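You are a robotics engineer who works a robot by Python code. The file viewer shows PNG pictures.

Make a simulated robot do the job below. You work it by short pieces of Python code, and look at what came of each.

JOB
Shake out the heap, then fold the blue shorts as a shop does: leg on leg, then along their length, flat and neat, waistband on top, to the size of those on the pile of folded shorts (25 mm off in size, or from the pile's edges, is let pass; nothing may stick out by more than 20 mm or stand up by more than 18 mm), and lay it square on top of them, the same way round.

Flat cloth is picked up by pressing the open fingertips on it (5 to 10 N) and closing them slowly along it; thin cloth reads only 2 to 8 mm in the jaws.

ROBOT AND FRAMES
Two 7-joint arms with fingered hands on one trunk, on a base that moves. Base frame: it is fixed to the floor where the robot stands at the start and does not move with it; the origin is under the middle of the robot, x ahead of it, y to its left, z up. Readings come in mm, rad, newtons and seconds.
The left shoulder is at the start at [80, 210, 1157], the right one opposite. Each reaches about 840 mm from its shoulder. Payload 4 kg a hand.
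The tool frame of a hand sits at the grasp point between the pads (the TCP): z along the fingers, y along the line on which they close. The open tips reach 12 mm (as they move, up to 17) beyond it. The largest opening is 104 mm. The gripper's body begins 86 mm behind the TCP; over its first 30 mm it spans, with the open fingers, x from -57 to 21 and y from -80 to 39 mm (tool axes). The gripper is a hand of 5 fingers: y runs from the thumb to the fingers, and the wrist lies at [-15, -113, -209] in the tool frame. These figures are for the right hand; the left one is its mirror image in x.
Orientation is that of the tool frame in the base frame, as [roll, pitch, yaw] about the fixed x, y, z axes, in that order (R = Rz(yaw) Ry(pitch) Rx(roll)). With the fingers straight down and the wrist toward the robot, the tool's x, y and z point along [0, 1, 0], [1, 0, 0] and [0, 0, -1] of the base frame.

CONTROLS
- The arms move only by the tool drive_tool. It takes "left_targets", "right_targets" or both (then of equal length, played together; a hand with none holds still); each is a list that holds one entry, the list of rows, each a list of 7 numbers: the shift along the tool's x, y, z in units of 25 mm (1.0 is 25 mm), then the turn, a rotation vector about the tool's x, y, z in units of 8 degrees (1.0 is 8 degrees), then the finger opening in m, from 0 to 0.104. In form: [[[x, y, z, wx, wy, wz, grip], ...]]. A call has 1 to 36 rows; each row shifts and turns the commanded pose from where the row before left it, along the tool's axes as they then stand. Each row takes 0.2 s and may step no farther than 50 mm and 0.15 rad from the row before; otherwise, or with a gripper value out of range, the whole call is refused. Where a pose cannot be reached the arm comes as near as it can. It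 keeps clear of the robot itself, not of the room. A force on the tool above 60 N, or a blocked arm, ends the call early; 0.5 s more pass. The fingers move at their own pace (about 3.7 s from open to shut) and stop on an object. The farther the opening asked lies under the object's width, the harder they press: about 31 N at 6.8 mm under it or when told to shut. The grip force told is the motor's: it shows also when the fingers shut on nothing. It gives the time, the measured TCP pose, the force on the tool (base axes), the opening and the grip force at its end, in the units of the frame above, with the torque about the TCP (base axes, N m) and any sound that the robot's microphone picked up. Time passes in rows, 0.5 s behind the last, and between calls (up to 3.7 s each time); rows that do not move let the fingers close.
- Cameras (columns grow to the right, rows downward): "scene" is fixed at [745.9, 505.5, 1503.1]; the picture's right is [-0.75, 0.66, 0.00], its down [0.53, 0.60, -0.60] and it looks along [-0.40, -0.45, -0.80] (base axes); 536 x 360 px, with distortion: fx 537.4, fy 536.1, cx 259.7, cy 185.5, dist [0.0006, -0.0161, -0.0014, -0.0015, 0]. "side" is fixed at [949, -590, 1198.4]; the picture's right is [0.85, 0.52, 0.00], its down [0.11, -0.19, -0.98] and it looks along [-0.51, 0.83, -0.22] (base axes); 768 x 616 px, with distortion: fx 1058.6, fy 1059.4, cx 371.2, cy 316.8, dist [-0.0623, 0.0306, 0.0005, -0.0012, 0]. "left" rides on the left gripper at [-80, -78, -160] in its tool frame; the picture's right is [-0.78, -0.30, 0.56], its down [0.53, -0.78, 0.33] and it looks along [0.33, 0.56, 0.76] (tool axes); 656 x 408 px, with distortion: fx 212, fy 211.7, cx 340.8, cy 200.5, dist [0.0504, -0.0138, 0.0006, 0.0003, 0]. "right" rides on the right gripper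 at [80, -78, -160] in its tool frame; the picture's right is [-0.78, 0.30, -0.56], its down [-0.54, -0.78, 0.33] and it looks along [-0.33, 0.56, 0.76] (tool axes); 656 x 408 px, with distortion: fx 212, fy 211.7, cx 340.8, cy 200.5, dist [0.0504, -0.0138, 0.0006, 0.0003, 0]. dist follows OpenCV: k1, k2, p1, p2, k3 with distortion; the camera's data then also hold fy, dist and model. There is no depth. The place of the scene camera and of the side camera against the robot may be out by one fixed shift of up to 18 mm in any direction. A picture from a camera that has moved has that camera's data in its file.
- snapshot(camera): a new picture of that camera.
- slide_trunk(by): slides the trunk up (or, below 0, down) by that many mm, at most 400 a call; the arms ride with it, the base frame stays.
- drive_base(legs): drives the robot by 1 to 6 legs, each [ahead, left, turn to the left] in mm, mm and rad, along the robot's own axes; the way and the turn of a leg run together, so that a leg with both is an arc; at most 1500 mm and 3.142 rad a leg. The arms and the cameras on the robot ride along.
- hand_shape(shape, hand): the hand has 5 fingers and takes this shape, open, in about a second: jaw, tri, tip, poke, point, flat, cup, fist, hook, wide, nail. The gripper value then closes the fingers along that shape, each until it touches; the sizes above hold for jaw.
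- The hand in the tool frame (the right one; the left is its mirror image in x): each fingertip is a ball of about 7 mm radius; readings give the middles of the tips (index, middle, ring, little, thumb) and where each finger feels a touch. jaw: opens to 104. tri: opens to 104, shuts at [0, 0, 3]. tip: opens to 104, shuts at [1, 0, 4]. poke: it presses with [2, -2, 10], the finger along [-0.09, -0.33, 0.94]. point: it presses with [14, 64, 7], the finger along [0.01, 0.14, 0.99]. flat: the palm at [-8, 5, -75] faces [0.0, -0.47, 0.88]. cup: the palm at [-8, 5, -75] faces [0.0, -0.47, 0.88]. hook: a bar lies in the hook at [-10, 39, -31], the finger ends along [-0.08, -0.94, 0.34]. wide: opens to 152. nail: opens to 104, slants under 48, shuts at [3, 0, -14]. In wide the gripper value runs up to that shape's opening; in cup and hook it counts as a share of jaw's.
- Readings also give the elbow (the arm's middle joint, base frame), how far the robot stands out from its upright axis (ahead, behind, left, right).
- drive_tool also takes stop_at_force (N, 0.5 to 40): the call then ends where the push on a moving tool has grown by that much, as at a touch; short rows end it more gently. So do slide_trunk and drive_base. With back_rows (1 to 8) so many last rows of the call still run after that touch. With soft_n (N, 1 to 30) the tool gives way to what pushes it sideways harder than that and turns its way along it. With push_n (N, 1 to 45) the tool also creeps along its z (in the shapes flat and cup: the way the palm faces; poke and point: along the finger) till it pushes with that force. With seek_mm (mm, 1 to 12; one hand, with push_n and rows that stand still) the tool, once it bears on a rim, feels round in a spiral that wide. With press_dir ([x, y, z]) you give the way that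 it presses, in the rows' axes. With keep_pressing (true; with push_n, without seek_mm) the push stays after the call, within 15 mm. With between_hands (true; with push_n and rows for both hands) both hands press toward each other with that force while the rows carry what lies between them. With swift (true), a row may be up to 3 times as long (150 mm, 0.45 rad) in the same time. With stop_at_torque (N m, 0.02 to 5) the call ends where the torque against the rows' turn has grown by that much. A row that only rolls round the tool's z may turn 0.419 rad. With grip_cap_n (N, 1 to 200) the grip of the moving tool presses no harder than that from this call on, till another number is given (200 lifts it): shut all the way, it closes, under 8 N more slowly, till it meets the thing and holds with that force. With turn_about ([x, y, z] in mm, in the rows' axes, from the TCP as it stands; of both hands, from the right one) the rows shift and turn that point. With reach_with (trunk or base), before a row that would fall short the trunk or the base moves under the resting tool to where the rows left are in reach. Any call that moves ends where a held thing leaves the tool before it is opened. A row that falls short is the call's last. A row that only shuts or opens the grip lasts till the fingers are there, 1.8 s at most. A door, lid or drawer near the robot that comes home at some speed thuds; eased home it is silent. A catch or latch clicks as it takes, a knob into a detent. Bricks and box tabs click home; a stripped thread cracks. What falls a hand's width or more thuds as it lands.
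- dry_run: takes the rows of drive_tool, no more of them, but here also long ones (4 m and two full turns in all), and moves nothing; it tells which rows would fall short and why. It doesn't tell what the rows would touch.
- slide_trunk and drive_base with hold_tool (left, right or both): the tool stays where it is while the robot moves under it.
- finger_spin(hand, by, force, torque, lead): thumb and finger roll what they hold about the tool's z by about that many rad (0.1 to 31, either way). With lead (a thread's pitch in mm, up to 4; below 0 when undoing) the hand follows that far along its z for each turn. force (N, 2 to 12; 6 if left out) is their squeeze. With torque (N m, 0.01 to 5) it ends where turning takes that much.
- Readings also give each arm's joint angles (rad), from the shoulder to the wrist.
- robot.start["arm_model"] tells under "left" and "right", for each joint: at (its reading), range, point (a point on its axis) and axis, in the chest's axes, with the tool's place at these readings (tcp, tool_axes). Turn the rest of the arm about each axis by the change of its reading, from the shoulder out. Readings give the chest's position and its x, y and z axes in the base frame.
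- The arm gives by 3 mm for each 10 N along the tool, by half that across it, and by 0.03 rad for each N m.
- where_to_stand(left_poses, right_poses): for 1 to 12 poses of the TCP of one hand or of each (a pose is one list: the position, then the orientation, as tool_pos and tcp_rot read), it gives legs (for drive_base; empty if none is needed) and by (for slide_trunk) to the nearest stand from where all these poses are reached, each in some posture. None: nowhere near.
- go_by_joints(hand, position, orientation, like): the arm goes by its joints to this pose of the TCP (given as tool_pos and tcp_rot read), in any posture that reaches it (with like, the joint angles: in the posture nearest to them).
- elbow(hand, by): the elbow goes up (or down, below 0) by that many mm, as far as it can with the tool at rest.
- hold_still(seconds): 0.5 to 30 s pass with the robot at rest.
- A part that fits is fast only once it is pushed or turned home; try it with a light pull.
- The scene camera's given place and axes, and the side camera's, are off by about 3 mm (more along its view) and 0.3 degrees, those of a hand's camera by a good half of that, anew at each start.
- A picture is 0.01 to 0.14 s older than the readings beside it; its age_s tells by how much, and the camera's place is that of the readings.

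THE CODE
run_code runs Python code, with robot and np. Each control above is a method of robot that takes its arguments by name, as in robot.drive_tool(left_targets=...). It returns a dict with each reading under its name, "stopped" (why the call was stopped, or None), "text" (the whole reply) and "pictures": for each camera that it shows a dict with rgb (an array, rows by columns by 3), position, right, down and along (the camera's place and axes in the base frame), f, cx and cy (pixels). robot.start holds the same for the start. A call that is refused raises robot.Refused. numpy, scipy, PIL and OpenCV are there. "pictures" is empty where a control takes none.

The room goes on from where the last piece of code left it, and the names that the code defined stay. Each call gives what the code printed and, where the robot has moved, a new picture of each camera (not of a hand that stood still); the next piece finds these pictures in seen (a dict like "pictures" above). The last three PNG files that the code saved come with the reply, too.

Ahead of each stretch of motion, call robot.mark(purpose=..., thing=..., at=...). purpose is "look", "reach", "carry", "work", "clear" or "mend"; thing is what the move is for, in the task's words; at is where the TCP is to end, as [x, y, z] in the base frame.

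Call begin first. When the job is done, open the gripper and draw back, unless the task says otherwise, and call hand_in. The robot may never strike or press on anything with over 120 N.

Request:
begin()

```text
The code runs in /workdir/runs/start0.
clock: 0.0
left_tool_pos: [408.3, 457.9, 1022.3]
left_tcp_rot: [-3.14, 0.0, 1.571]
left_force: [0.0, 0.0, 0.0]
left_ft_torque: [0.0, 0.0, 0.0]
left_gripper_width: 103.7
left_gripper_force: 0.2
left_shape: jaw
left_fingertips: [[-5.9, 58.3, 2.9], [11.6, 58.7, 3.7], [27.6, 59.6, -0.3], [42.8, 56.8, -19.2], [0.6, -59.4, 1.3]]
left_joint angles: [1.503, 1.134, -0.81, 1.787, 1.204, -1.702, -0.044]
left_elbow: [84.0, 476.0, 1018.0]
right_tool_pos: [493.5, 67.9, 1079.9]
right_tcp_rot: [-3.14, 0.002, 1.571]
right_force: [0.0, 0.0, 0.0]
right_ft_torque: [0.0, 0.0, 0.0]
right_gripper_width: 103.7
right_gripper_force: 0.1
right_shape: jaw
right_fingertips: [[5.8, 57.4, 4.1], [-11.0, 58.5, 4.2], [-28.0, 58.0, 0.3], [-43.9, 56.9, -19.0], [0.3, -59.3, 1.6]]
right_joint angles: [-1.216, 1.347, 0.74, 1.473, -1.162, -1.693, 0.01]
right_elbow: [168.0, 66.0, 1076.0]
trunk travel left (down, up): [-532.0, 308.0]
robot x, y, heading: [-3.0, -2.1, -0.0]
stands out: [570.0, 270.0, 540.0, 290.0]
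chest position: [2.2, 2.5, 1156.6]
chest axes: [[1.0, 0.0, -0.0019], [0.0, 1.0, -0.0022], [0.0019, 0.0022, 1.0]]
at 0 s; pictures: scene, right, left, side
```

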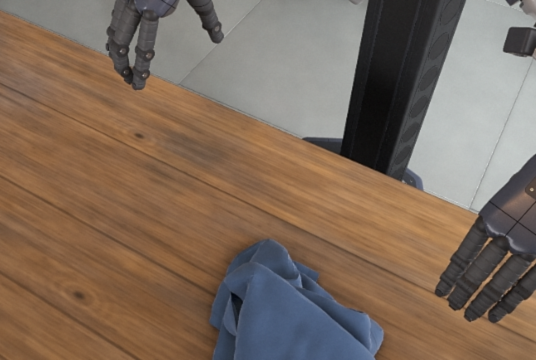

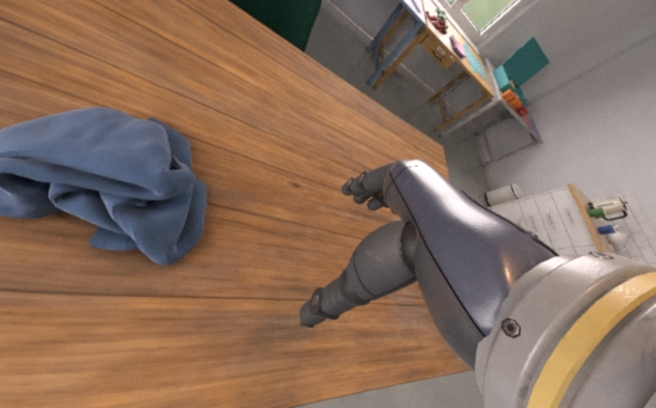

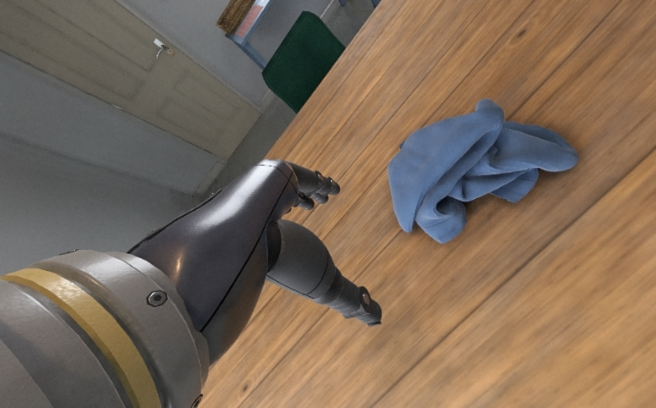

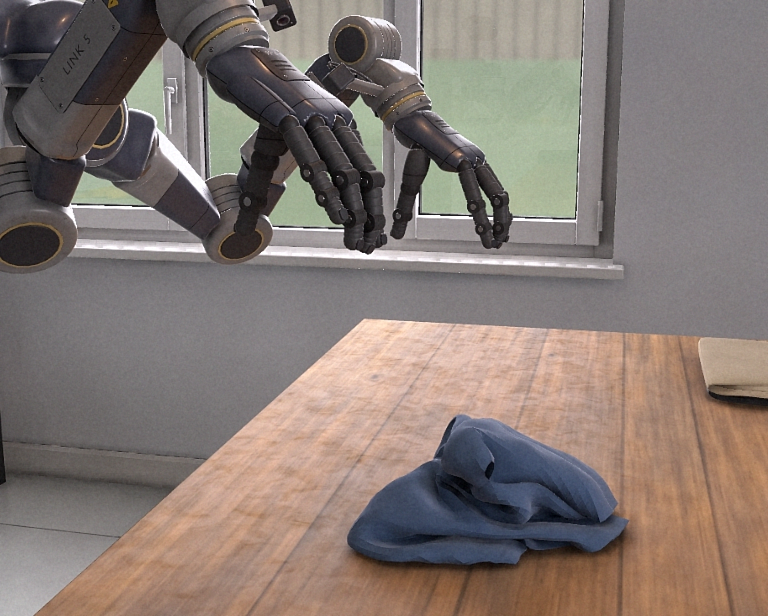

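```python
import cv2, json
from PIL import Image
S=robot.start
print(S.keys())
for k,v in S['pictures'].items():
    print(k,{a:(b if a!='rgb' else b.shape) for a,b in v.items()})
print(S['arm_model'])
print(S['text'])
import os; print(os.listdir('.'))
for k in ['side','left','right']:
    im=Image.fromarray(S['pictures'][k]['rgb']); im.resize((im.width*2,im.height*2),Image.LANCZOS).save(f'{k}_0.png')
```

```text
dict_keys(['stopped', 'text', 'clock', 'left_tool_pos', 'left_tcp_rot', 'left_force', 'left_ft_torque', 'left_gripper_width', 'left_gripper_force', 'left_shape', 'left_fingertips', 'left_joint angles', 'left_elbow', 'right_tool_pos', 'right_tcp_rot', 'right_force', 'right_ft_torque', 'right_gripper_width', 'right_gripper_force', 'right_shape', 'right_fingertips', 'right_joint angles', 'right_elbow', 'trunk travel left (down, up)', 'robot x, y, heading', 'stands out', 'chest position', 'chest axes', 'pictures', 'arm_model'])
scene {'position': array([ 745.9,  505.5, 1503.1]), 'right': array([-0.749 ,  0.6626,  0.    ]), 'down': array([ 0.5318,  0.6011, -0.5965]), 'along': array([-0.3952, -0.4467, -0.8026]), 'f': 537.4, 'cx': 259.7, 'cy': 185.5, 'fy': 536.1, 'dist': array([ 0.0006, -0.0161, -0.0014, -0.0015,  0.    ]), 'model': 'radial', 'age_s': 0.099, 'rgb': (360, 536, 3)}
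right {'position': array([ 415.2,  148.8, 1239.8]), 'right': array([ 0.2969, -0.7749,  0.5581]), 'down': array([-0.7778, -0.5353, -0.3295]), 'along': array([ 0.5541, -0.3362, -0.7615]), 'f': 212.0, 'cx': 340.8, 'cy': 200.5, 'fy': 211.7, 'dist': array([ 0.0504, -0.0138,  0.0006,  0.0003,  0.    ]), 'model': 'radial', 'age_s': 0.093, 'rgb': (408, 656, 3)}
left {'position': array([ 330.8,  377.5, 1182.8]), 'right': array([-0.2982, -0.7765, -0.5552]), 'down': array([-0.7772,  0.5352, -0.331 ]), 'along': array([ 0.5542,  0.3328, -0.763 ]), 'f': 212.0, 'cx': 340.8, 'cy': 200.5, 'fy': 211.7, 'dist': array([ 0.0504, -0.0138,  0.0006,  0.0003,  0.    ]), 'model': 'radial', 'age_s': 0.102, 'rgb': (408, 656, 3)}
side {'position': array([ 949. , -590. , 1198.4]), 'right': array([0.8524, 0.5229, 0.    ]), 'down': array([ 0.1137, -0.1853, -0.9761]), 'along': array([-0.5103,  0.832 , -0.2174]), 'f': 1058.6, 'cx': 371.2, 'cy': 316.8, 'fy': 1059.4, 'dist': array([-0.0623,  0.0306,  0.0005, -0.0012,  0.    ]), 'model': 'radial', 'age_s': 0.097, 'rgb': (616, 768, 3)}
{'left': {'at': [1.50308, 1.13499, -0.81018, 1.78687, 1.20428, -1.70205, -0.04346], 'range': [[-1.8675, 1.8675], [-1.15192, 2.16421], [-2.56563, 2.56563], [0.03491, 2.56563], [-2.86234, 2.86234], [-2.00713, 2.00713], [-3.00197, 3.00197]], 'point': [[77.7, 207.3, 70.7], [77.8, 207.5, 0.7], [83.4, 289.0, -37.1], [81.6, 474.3, -137.9], [145.4, 459.5, -64.9], [290.4, 467.7, 78.4], [332.7, 467.9, 22.6]], 'axis': [[-0.0019, -0.0022, 1.0], [0.9977, -0.0677, 0.0018], [-0.0622, -0.9054, 0.4201], [0.6684, -0.3503, -0.6561], [-0.7106, -0.0403, -0.7024], [0.0344, -0.9992, 0.0224], [-0.6036, -0.0029, 0.7972]], 'slides': [False, False, False, False, False, False, False], 'tcp': [404.4, 453.4, -130.6], 'tool_axes': [[0.0002, 1.0, 0.0038], [1.0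, -0.0002, 0.0023], [0.0023, 0.0038, -1.0]]}, 'right': {'at': [-1.21684, 1.34722, 0.7395, 1.47323, -1.16204, -1.69349, 0.0096], 'range': [[-1.8675, 1.8675], [-1.15192, 2.16421], [-2.56563, 2.56563], [0.03491, 2.56563], [-2.86234, 2.86234], [-2.00713, 2.00713], [-3.00197, 3.00197]], 'point': [[77.7, -212.7, 69.8], [77.8, -212.5, -0.2], [108.2, -130.1, -19.9], [165.6, 63.7, -80.4], [229.0, 46.1, -7.7], [375.3, 47.7, 134.5], [417.6, 47.9, 78.7]], 'axis': [[0.0019, 0.0022, -1.0], [0.938, -0.3466, 0.001], [0.3384, 0.9152, -0.219], [0.6425, -0.3948, -0.6568], [0.7172, 0.0081, 0.6968], [0.0079, -1.0, 0.0035], [0.6039, 0.002, -0.7971]], 'slides': [False, False, False, False, False, False, False], 'tcp': [489.3, 63.2, -74.4], 'tool_axes': [[-0.0002, 1.0, 0.0024], [1.0, 0.0002, 0.0026], [0.0026, 0.0024, -1.0]]}}
clock: 0.0
left_tool_pos: [408.3, 457.9, 1022.3]
left_tcp_rot: [-3.14, 0.0, 1.571]
left_force: [0.0, 0.0, 0.0]
left_ft_torque: [0.0, 0.0, 0.0]
left_gripper_width: 103.7
left_gripper_force: 0.2
left_shape: jaw
left_fingertips: [[-5.9, 58.3, 2.9], [11.6, 58.7, 3.7], [27.6, 59.6, -0.3], [42.8, 56.8, -19.2], [0.6, -59.4, 1.3]]
left_joint angles: [1.503, 1.134, -0.81, 1.787, 1.204, -1.702, -0.044]
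left_elbow: [84.0, 476.0, 1018.0]
right_tool_pos: [493.5, 67.9, 1079.9]
right_tcp_rot: [-3.14, 0.002, 1.571]
right_force: [0.0, 0.0, 0.0]
right_ft_torque: [0.0, 0.0, 0.0]
right_gripper_width: 103.7
right_gripper_force: 0.1
right_shape: jaw
right_fingertips: [[5.8, 57.4, 4.1], [-11.0, 58.5, 4.2], [-28.0, 58.0, 0.3], [-43.9, 56.9, -19.0], [0.3, -59.3, 1.6]]
right_joint angles: [-1.216, 1.347, 0.74, 1.473, -1.162, -1.693, 0.01]
right_elbow: [168.0, 66.0, 1076.0]
trunk travel left (down, up): [-532.0, 308.0]
robot x, y, heading: [-3.0, -2.1, -0.0]
stands out: [570.0, 270.0, 540.0, 290.0]
chest position: [2.2, 2.5, 1156.6]
chest axes: [[1.0, 0.0, -0.0019], [0.0, 1.0, -0.0022], [0.0019, 0.0022, 1.0]]
['now.json', '.link', '.new', '.mark', '.shown', 'printed.txt', 'pics']
at 0 s; pictures: side_0.png, left_0.png, right_0.png
```

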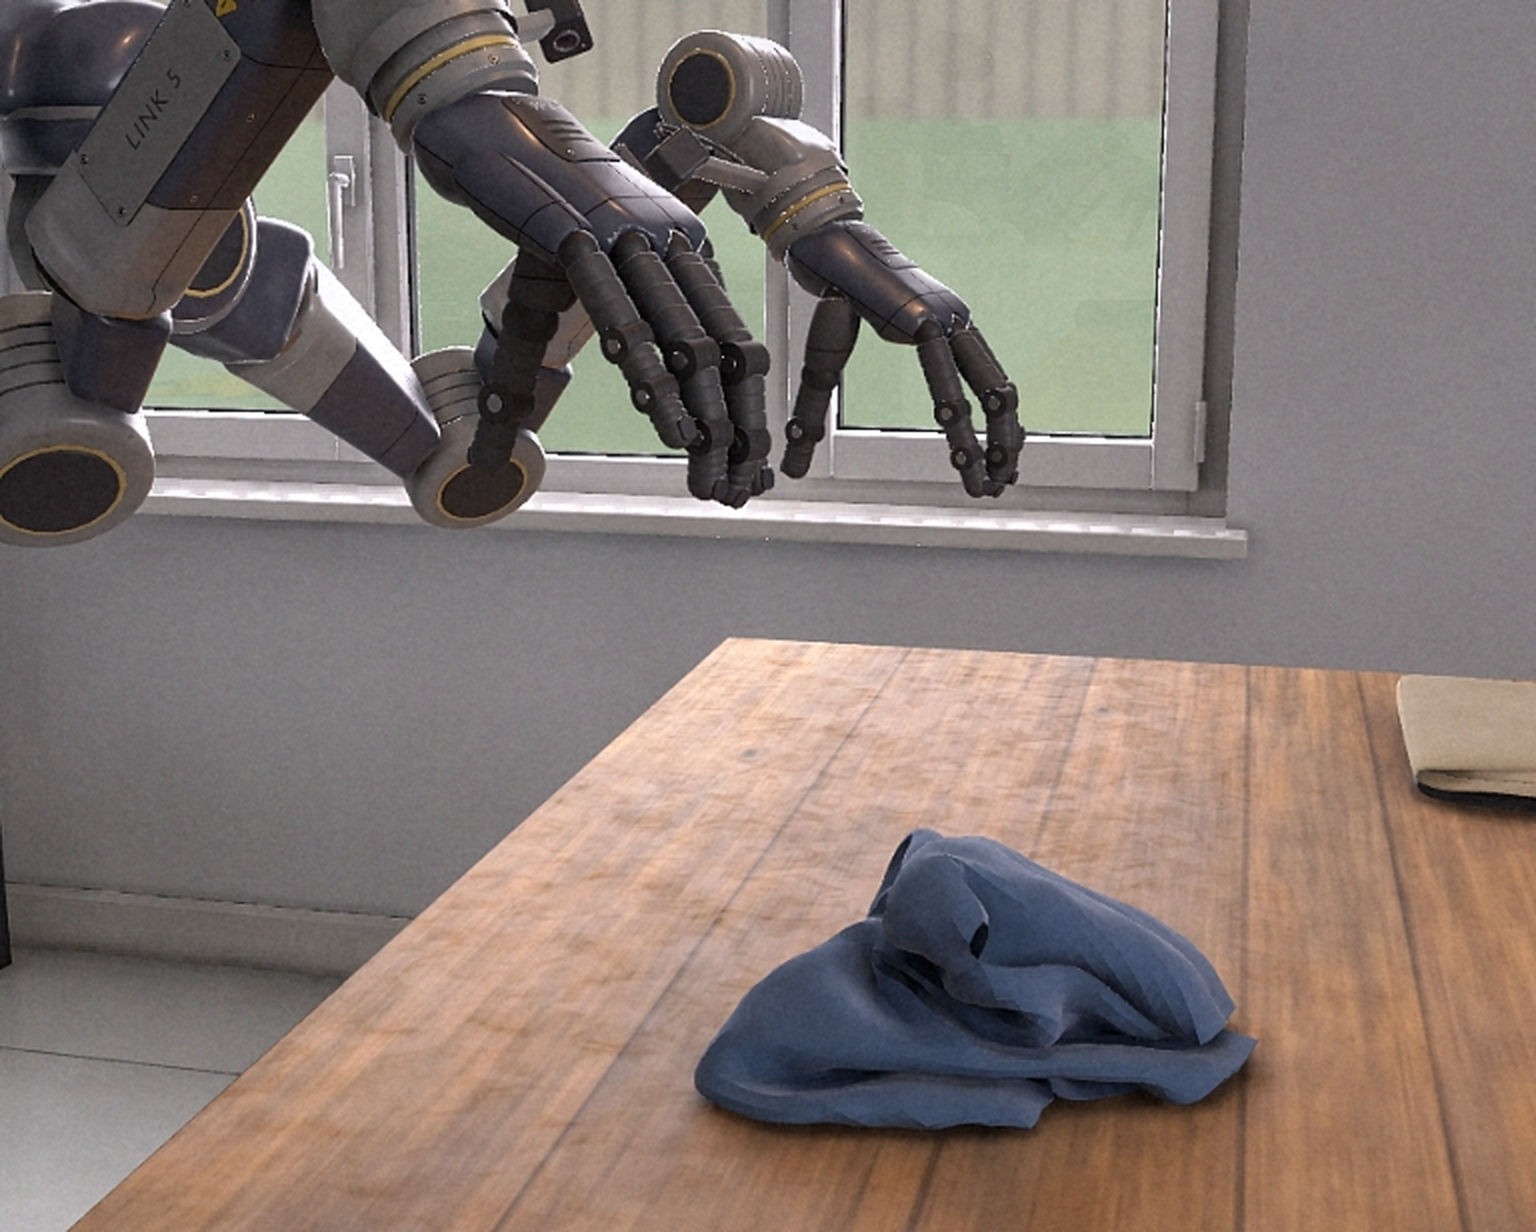

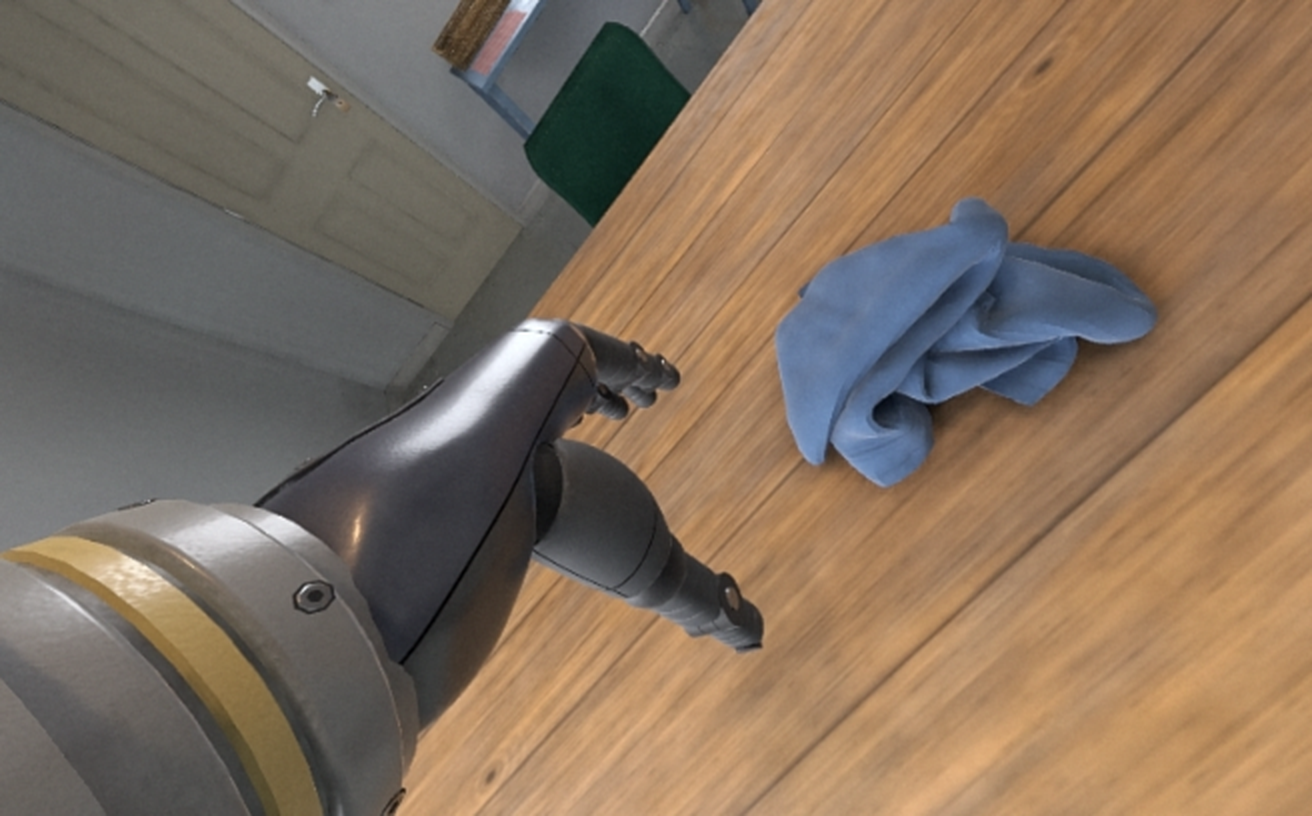

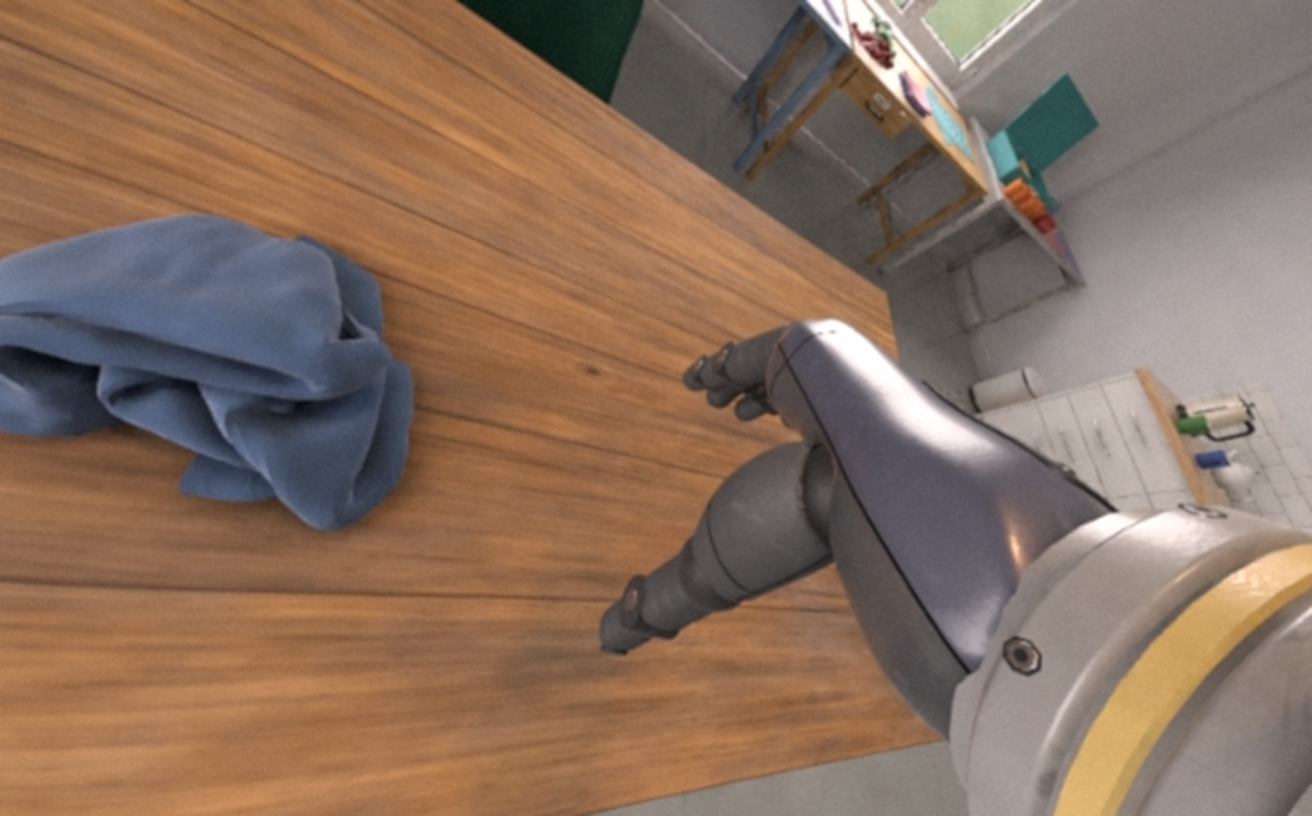

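```python
from scipy.spatial.transform import Rotation as Rot
def K(c): return np.array([[c['f'],0,c['cx']],[0,c.get('fy',c['f']),c['cy']],[0,0,1.]])
def Rc(c): return np.array([c['right'],c['down'],c['along']],float)
def ray(c,uv):
    p=cv2.undistortPointsIter(np.array([[uv]],float),K(c),np.array(c['dist'],float),None,None,(3,100,1e-9))[0,0]
    d=Rc(c).T@np.array([p[0],p[1],1]); return np.array(c['position'],float),d/np.linalg.norm(d)
def onz(c,uv,z):
    o,d=ray(c,uv); return o+d*(z-o[2])/d[2]
def proj(c,P):
    P=np.atleast_2d(np.array(P,float)); q=(P-c['position'])@Rc(c).T
    x=q[:,0]/q[:,2]; y=q[:,1]/q[:,2]; k1,k2,p1,p2,k3=c['dist']; r2=x*x+y*y
    rad=1+k1*r2+k2*r2*r2+k3*r2**3
    xd=x*rad+2*p1*x*y+p2*(r2+2*x*x); yd=y*rad+p1*(r2+2*y*y)+2*p2*x*y
    u=c['f']*xd+c['cx']; v=c.get('fy',c['f'])*yd+c['cy']
    bad=(q[:,2]<=1)|(r2>4.2)
    u[bad]=-1e4; v[bad]=-1e4
    return np.stack([u,v],1)
def tri(*obs):
    A=np.zeros((3,3));b=np.zeros(3);rs=[]
    for c,uv in obs:
        o,d=ray(c,uv);M=np.eye(3)-np.outer(d,d);A+=M;b+=M@o;rs.append((o,M))
    P=np.linalg.solve(A,b); return P.round(1),[round(float(np.linalg.norm(M@(P-o))),1) for o,M in rs]
def ortho(c,z,xr=(200,1100),yr=(-500,1100),s=0.7,grid=100):
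    # up = +x, left = +y
    H=int((xr[1]-xr[0])*s);W=int((yr[1]-yr[0])*s)
    X=xr[1]-(np.arange(H)+.5)/s;Y=yr[1]-(np.arange(W)+.5)/s
    XX,YY=np.meshgrid(X,Y,indexing='ij')
    uv=proj(c,np.stack([XX.ravel(),YY.ravel(),np.full(XX.size,z)],1)).reshape(H,W,2).astype(np.float32)
    im=cv2.remap(np.ascontiguousarray(c['rgb']),uv[...,0],uv[...,1],cv2.INTER_CUBIC)
    if grid:
        ov=im.copy()
        for x in range(int(np.ceil(xr[0]/grid)*grid),xr[1],grid):
            r=int((xr[1]-x)*s);cv2.line(ov,(0,r),(W,r),(255,255,255),1)
        for y in range(int(np.ceil(yr[0]/grid)*grid),yr[1],grid):
            r=int((yr[1]-y)*s);cv2.line(ov,(r,0),(r,H),(255,255,255),1)
        im=cv2.addWeighted(im,.75,ov,.25,0)
        for x in range(int(np.ceil(xr[0]/grid)*grid),xr[1],grid):
            r=int((xr[1]-x)*s);cv2.putText(im,str(x),(2,r-2),0,.4,(255,255,0),1)
        for y in range(int(np.ceil(yr[0]/grid)*grid),yr[1],grid):
            r=int((yr[1]-y)*s);cv2.putText(im,str(y),(r+2,12),0,.4,(255,255,0),1)
    return im
def save(im,n): Image.fromarray(im).save(n)
P0=S['pictures']
print(tri((P0['left'],(522,33)),(P0['right'],(296,185)),(P0['scene'],(79,295))))
print(tri((P0['left'],(522,33)),(P0['right'],(296,185))))
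print(tri((P0['left'],(245,388)),(P0['side'],(375,377))))
print(tri((P0['left'],(245,388)),(P0['side'],(551,355))))
```

```text
(array([717.3,  73.4, 769.1]), [1.1, 1.8, 1.7])
(array([714.1,  75.5, 772.4]), [0.8, 0.8])
(array([289.3, 625.7, 890.6]), [105.2, 105.2])
(array([340.5, 952.8, 772.7]), [0.9, 0.9])
at 0 s; pictures: none, as the robot has not moved
```

```python
ZT=770
a=[ortho(P0[k],ZT,xr=(100,1200),yr=(-700,1300),s=0.45) for k in ['scene','side','left','right']]
save(np.vstack([np.hstack(a[:2]),np.hstack(a[2:])]),'o.png')
im=Image.fromarray(P0['side']['rgb'][320:420,668:768]).resize((900,900),Image.BICUBIC); im.save('pile.png')
```

```text
at 0 s; pictures: o.png, pile.png
```

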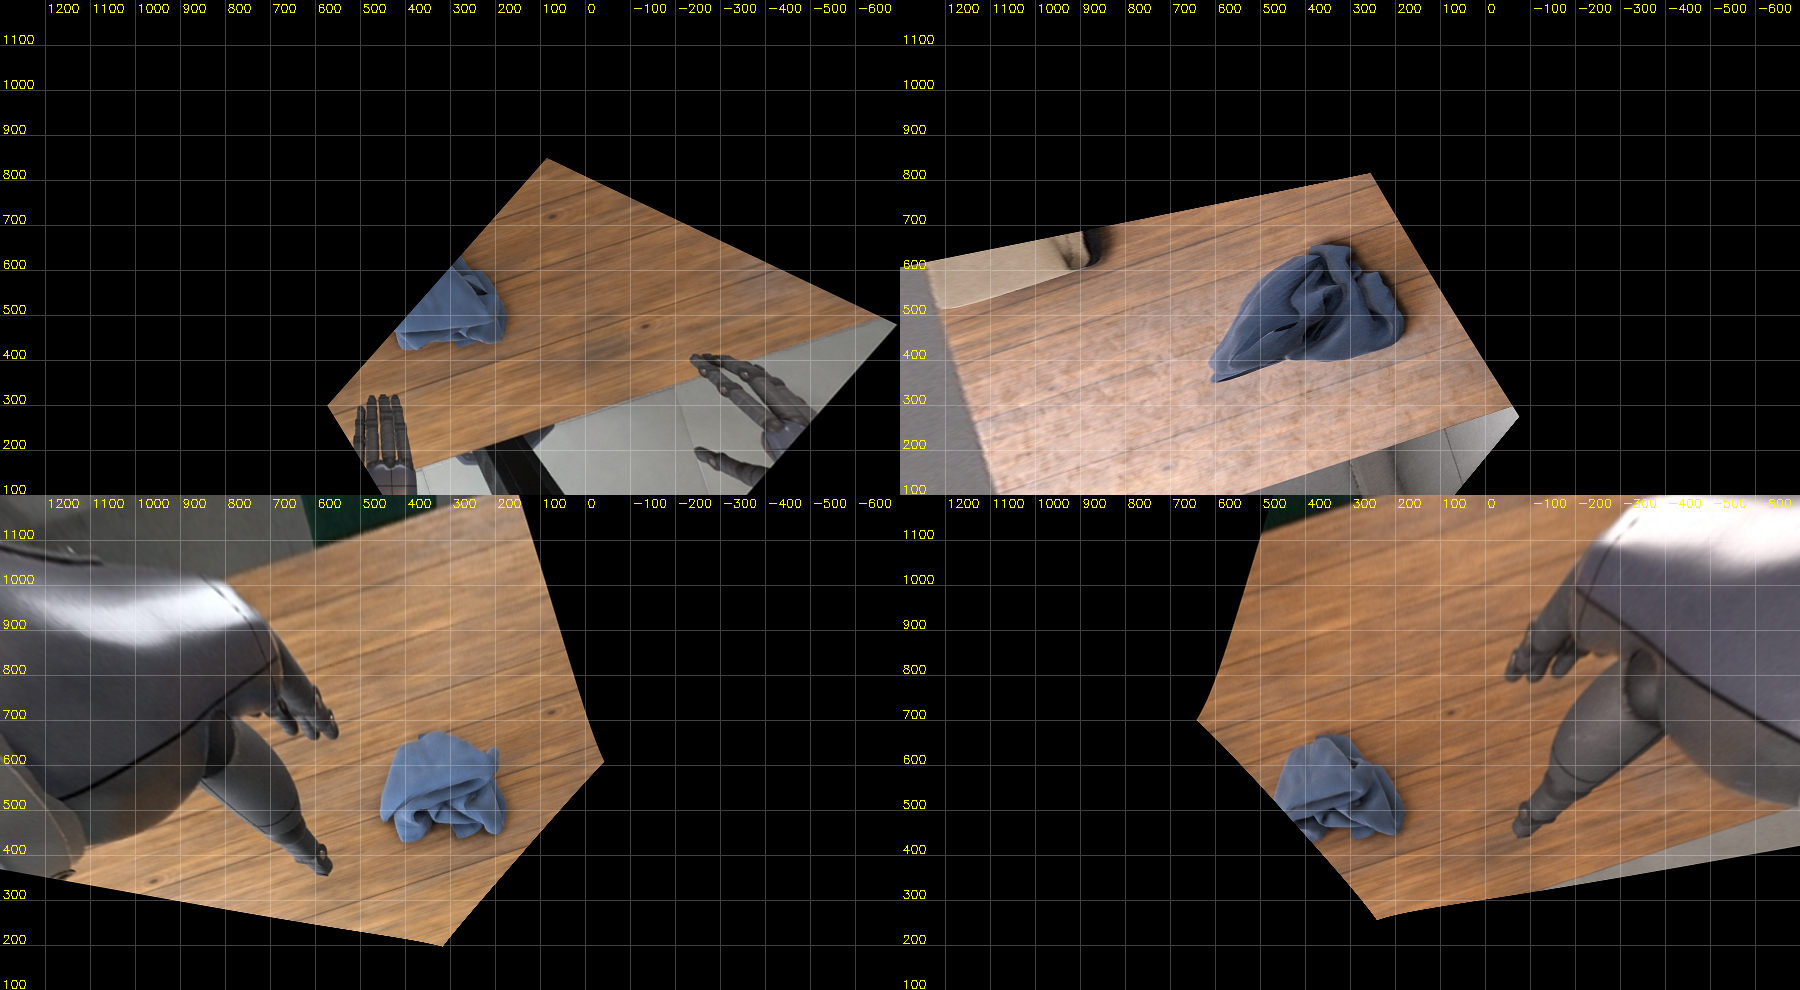

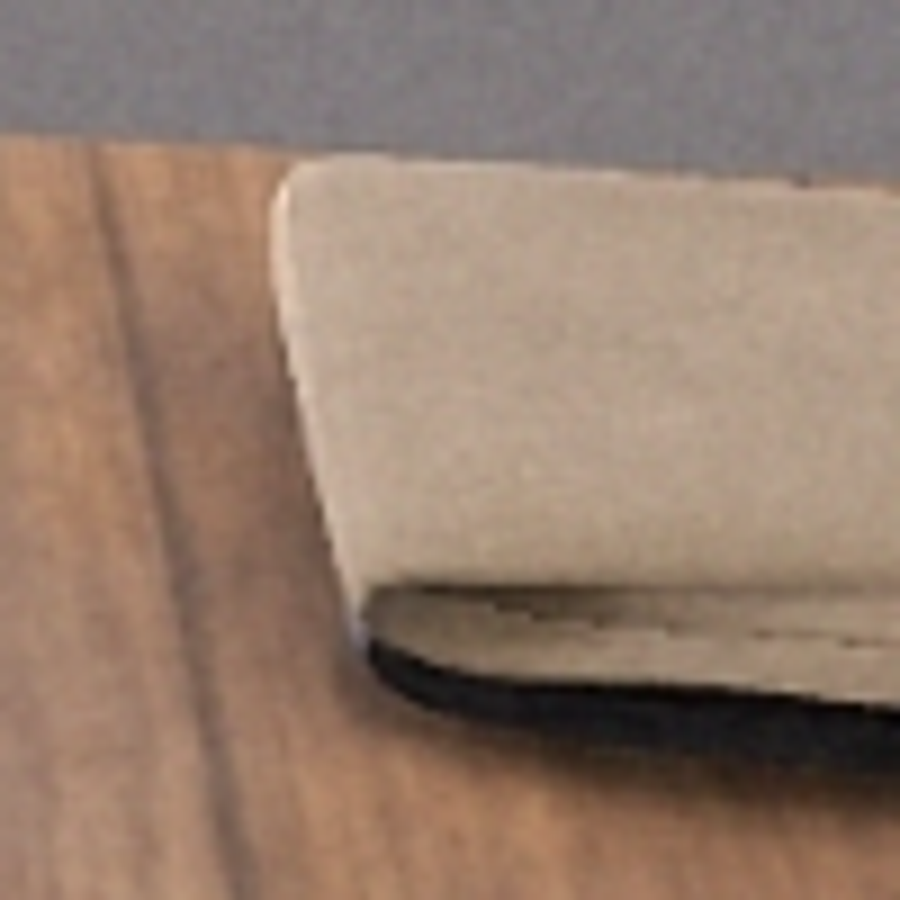

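```python
def avg(cam,n=4):
    ims=[]
    for i in range(n):
        c=robot.snapshot(camera=cam)['pictures'][cam]; ims.append(c['rgb'].astype(float))
    c=dict(c); c['rgb']=np.clip(np.mean(ims,0),0,255).astype(np.uint8); return c
def crop(c,box,s,gam=1.0,gain=1.0,ticks=20):
    x0,y0,x1,y1=box
    im=c['rgb'][y0:y1,x0:x1]
    im=np.array(Image.fromarray(im).resize((int(im.shape[1]*s),int(im.shape[0]*s)),Image.LANCZOS)).astype(float)
    im=np.clip(255*(im/255*gain)**gam,0,255).astype(np.uint8).copy()
    if ticks:
        for x in range((x0//ticks+1)*ticks,x1,ticks):
            X=int((x-x0+.5)*s);cv2.line(im,(X,0),(X,8),(255,255,0),1);cv2.putText(im,str(x),(X-12,20),0,.38,(255,255,0),1)
        for y in range((y0//ticks+1)*ticks,y1,ticks):
            Y=int((y-y0+.5)*s);cv2.line(im,(0,Y),(8,Y),(255,255,0),1);cv2.putText(im,str(y),(10,Y+4),0,.38,(255,255,0),1)
    return im
def hcat(ims):
    H=max(i.shape[0] for i in ims); return np.hstack([np.pad(i,((0,H-i.shape[0]),(0,4),(0,0))) for i in ims])
def vcat(ims):
    W=max(i.shape[1] for i in ims); return np.vstack([np.pad(i,((0,4),(0,W-i.shape[1]),(0,0))) for i in ims])
A={k:avg(k) for k in ['scene','side','left','right']}
save(crop(A['side'],(335,400,640,580),5,gain=1.7),'a.png')
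save(hcat([crop(A['left'],(375,85,590,255),4.4,gain=1.3),crop(A['right'],(0,95,220,275),4.2,gain=1.5)]),'b.png')
save(crop(A['scene'],(195,225,395,360),6,gain=1.4),'c.png')
```

```text
at 0 s; pictures: a.png, b.png, c.png
```

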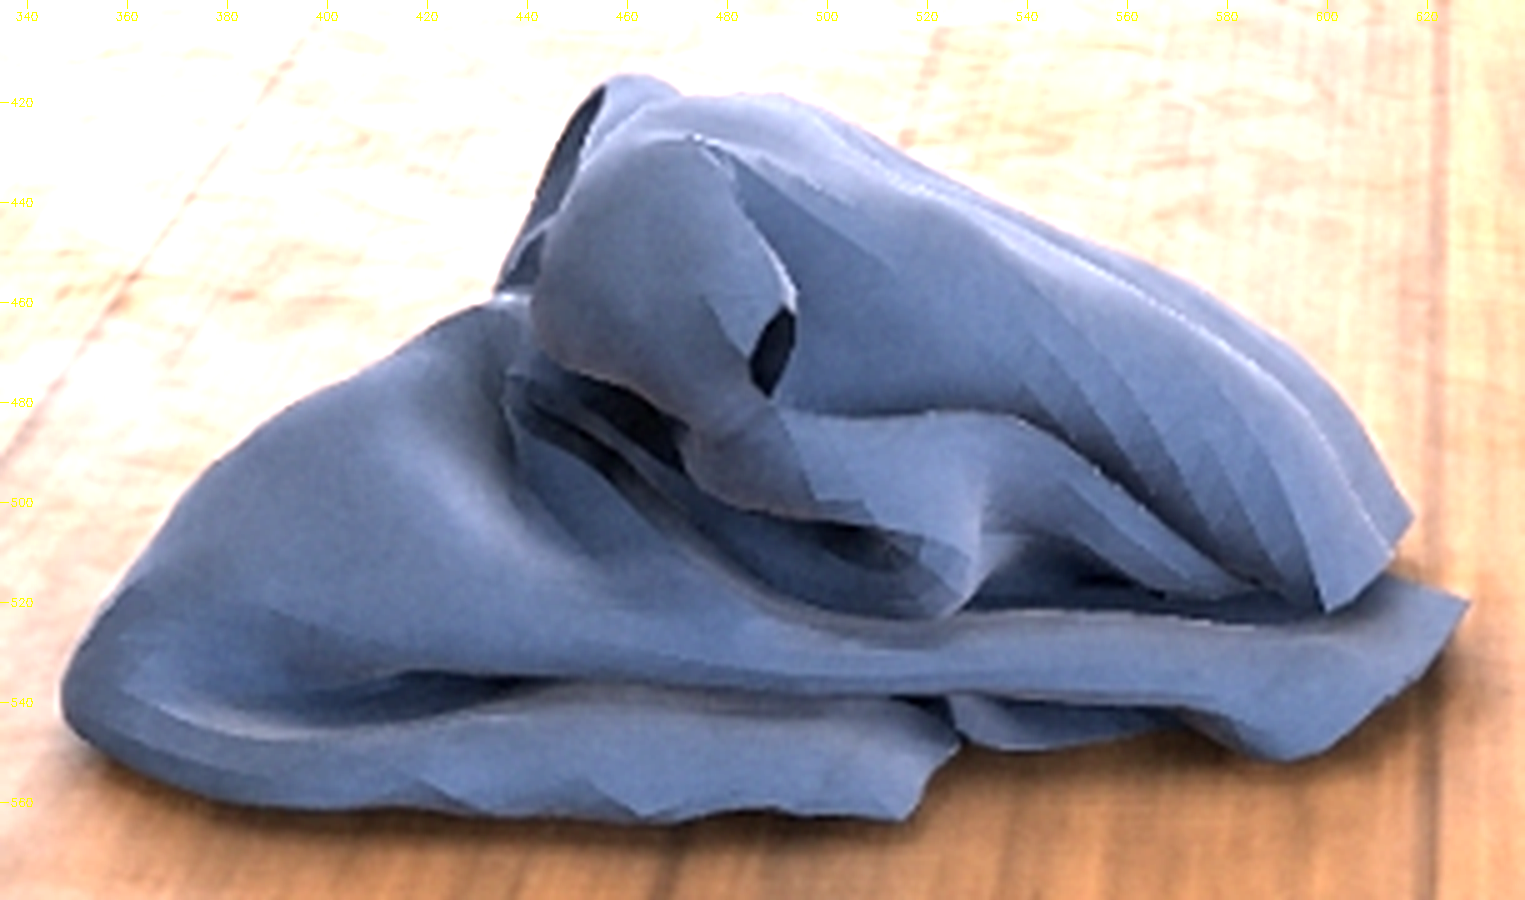

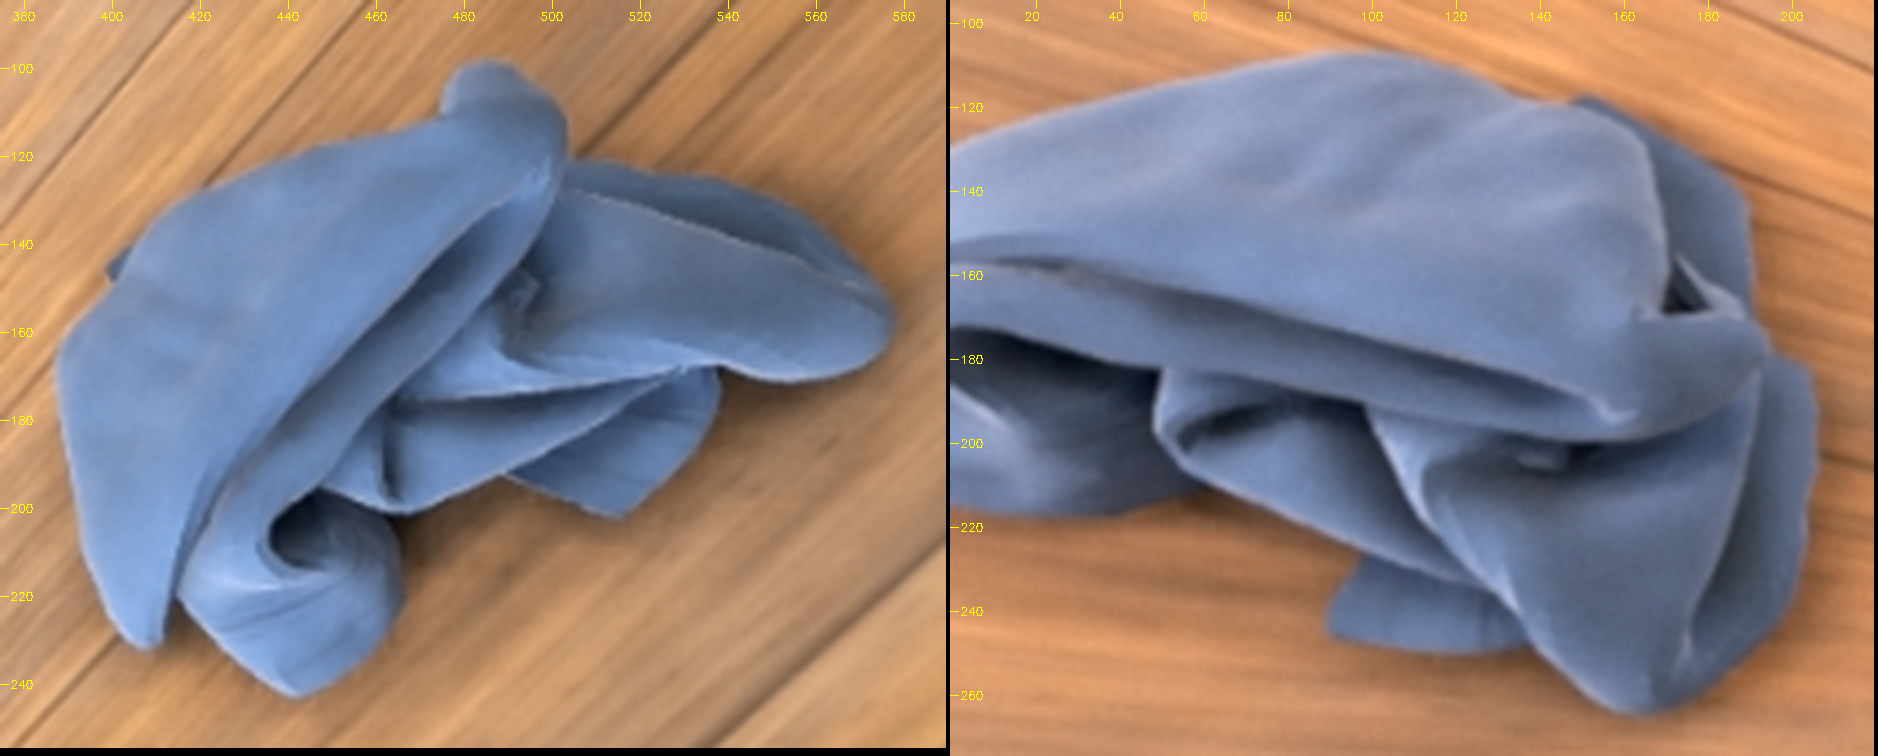

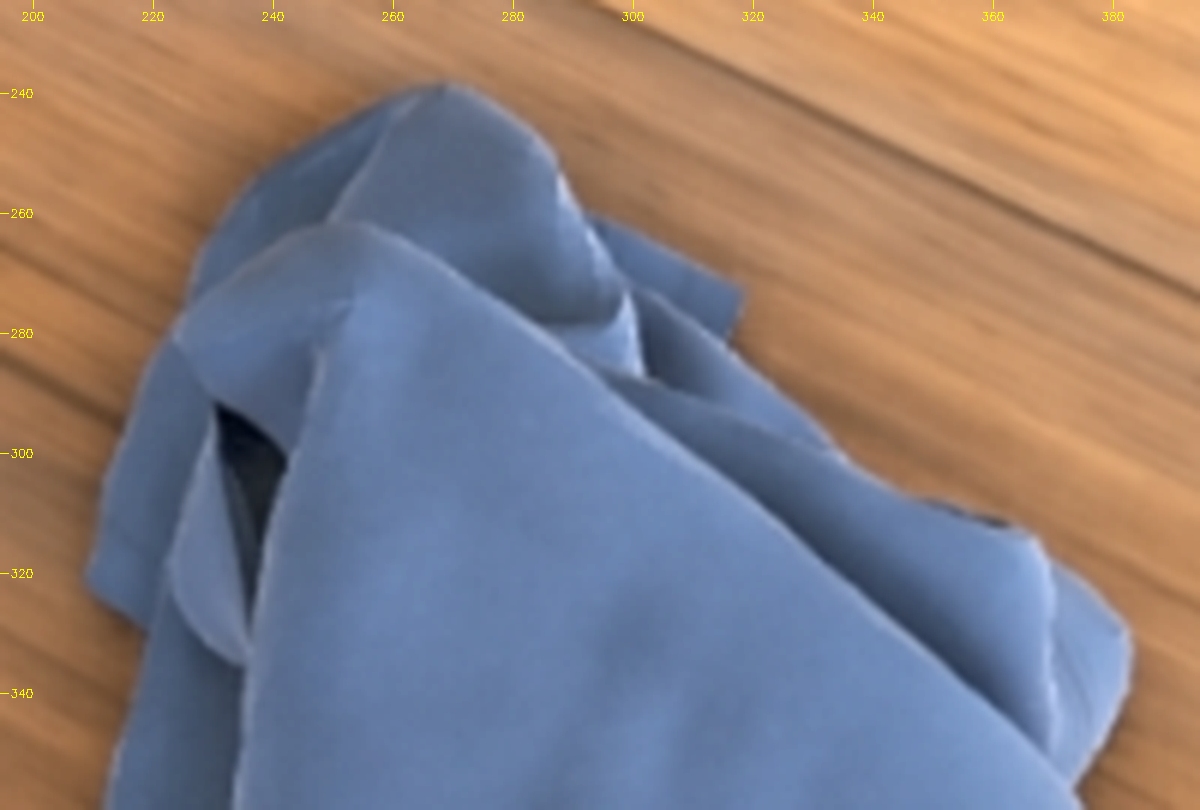

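```python
A={k:avg(k,8) for k in ['scene','side','left','right']}
def enh(c,box,s,lo=2,hi=98,ticks=10):
    x0,y0,x1,y1=box
    g=c['rgb'][y0:y1,x0:x1].astype(float)
    m=g[...,2]>g[...,0]
    b=g[...,2]*.5+g[...,1]*.3+g[...,0]*.2
    l,h=np.percentile(b[m],[lo,hi])
    b=np.clip((b-l)/(h-l),0,1)*255
    cc=dict(rgb=np.zeros(c['rgb'].shape,np.uint8)); cc['rgb'][y0:y1,x0:x1]=b[...,None].astype(np.uint8)
    return crop(cc,box,s,ticks=ticks)
save(hcat([enh(A['left'],(405,185,475,250),12),enh(A['left'],(480,155,550,210),12)]),'a.png')
save(hcat([enh(A['right'],(0,165,65,225),12),enh(A['right'],(80,210,150,260),12)]),'b.png')
save(hcat([enh(A['scene'],(280,250,330,295),12),enh(A['scene'],(345,305,390,360),12),enh(A['scene'],(200,285,245,360),10)]),'c.png')
print(tri((A['left'],(515,202)),(A['right'],(89,245)),(A['scene'],(319,273))))
print(tri((A['left'],(443,243)),(A['scene'],(383,332))))
print(tri((A['side'],(513,563)),(A['scene'],(209,321))))
print(tri((A['side'],(628,520)),(A['right'],(150,117))))
print(tri((A['side'],(455,414)),(A['left'],(409,232))))
```

```text
(array([433.4, 285. , 784.7]), [1.3, 0.5, 0.8])
(array([427.3, 405.5, 772.2]), [2.0, 2.0])
(array([598.3, 231.2, 772.6]), [2.0, 2.0])
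(array([658.4, 372. , 777. ]), [1.4, 1.4])
(array([443.2, 429.7, 837.5]), [8.6, 8.6])
at 0 s; pictures: a.png, b.png, c.png
```

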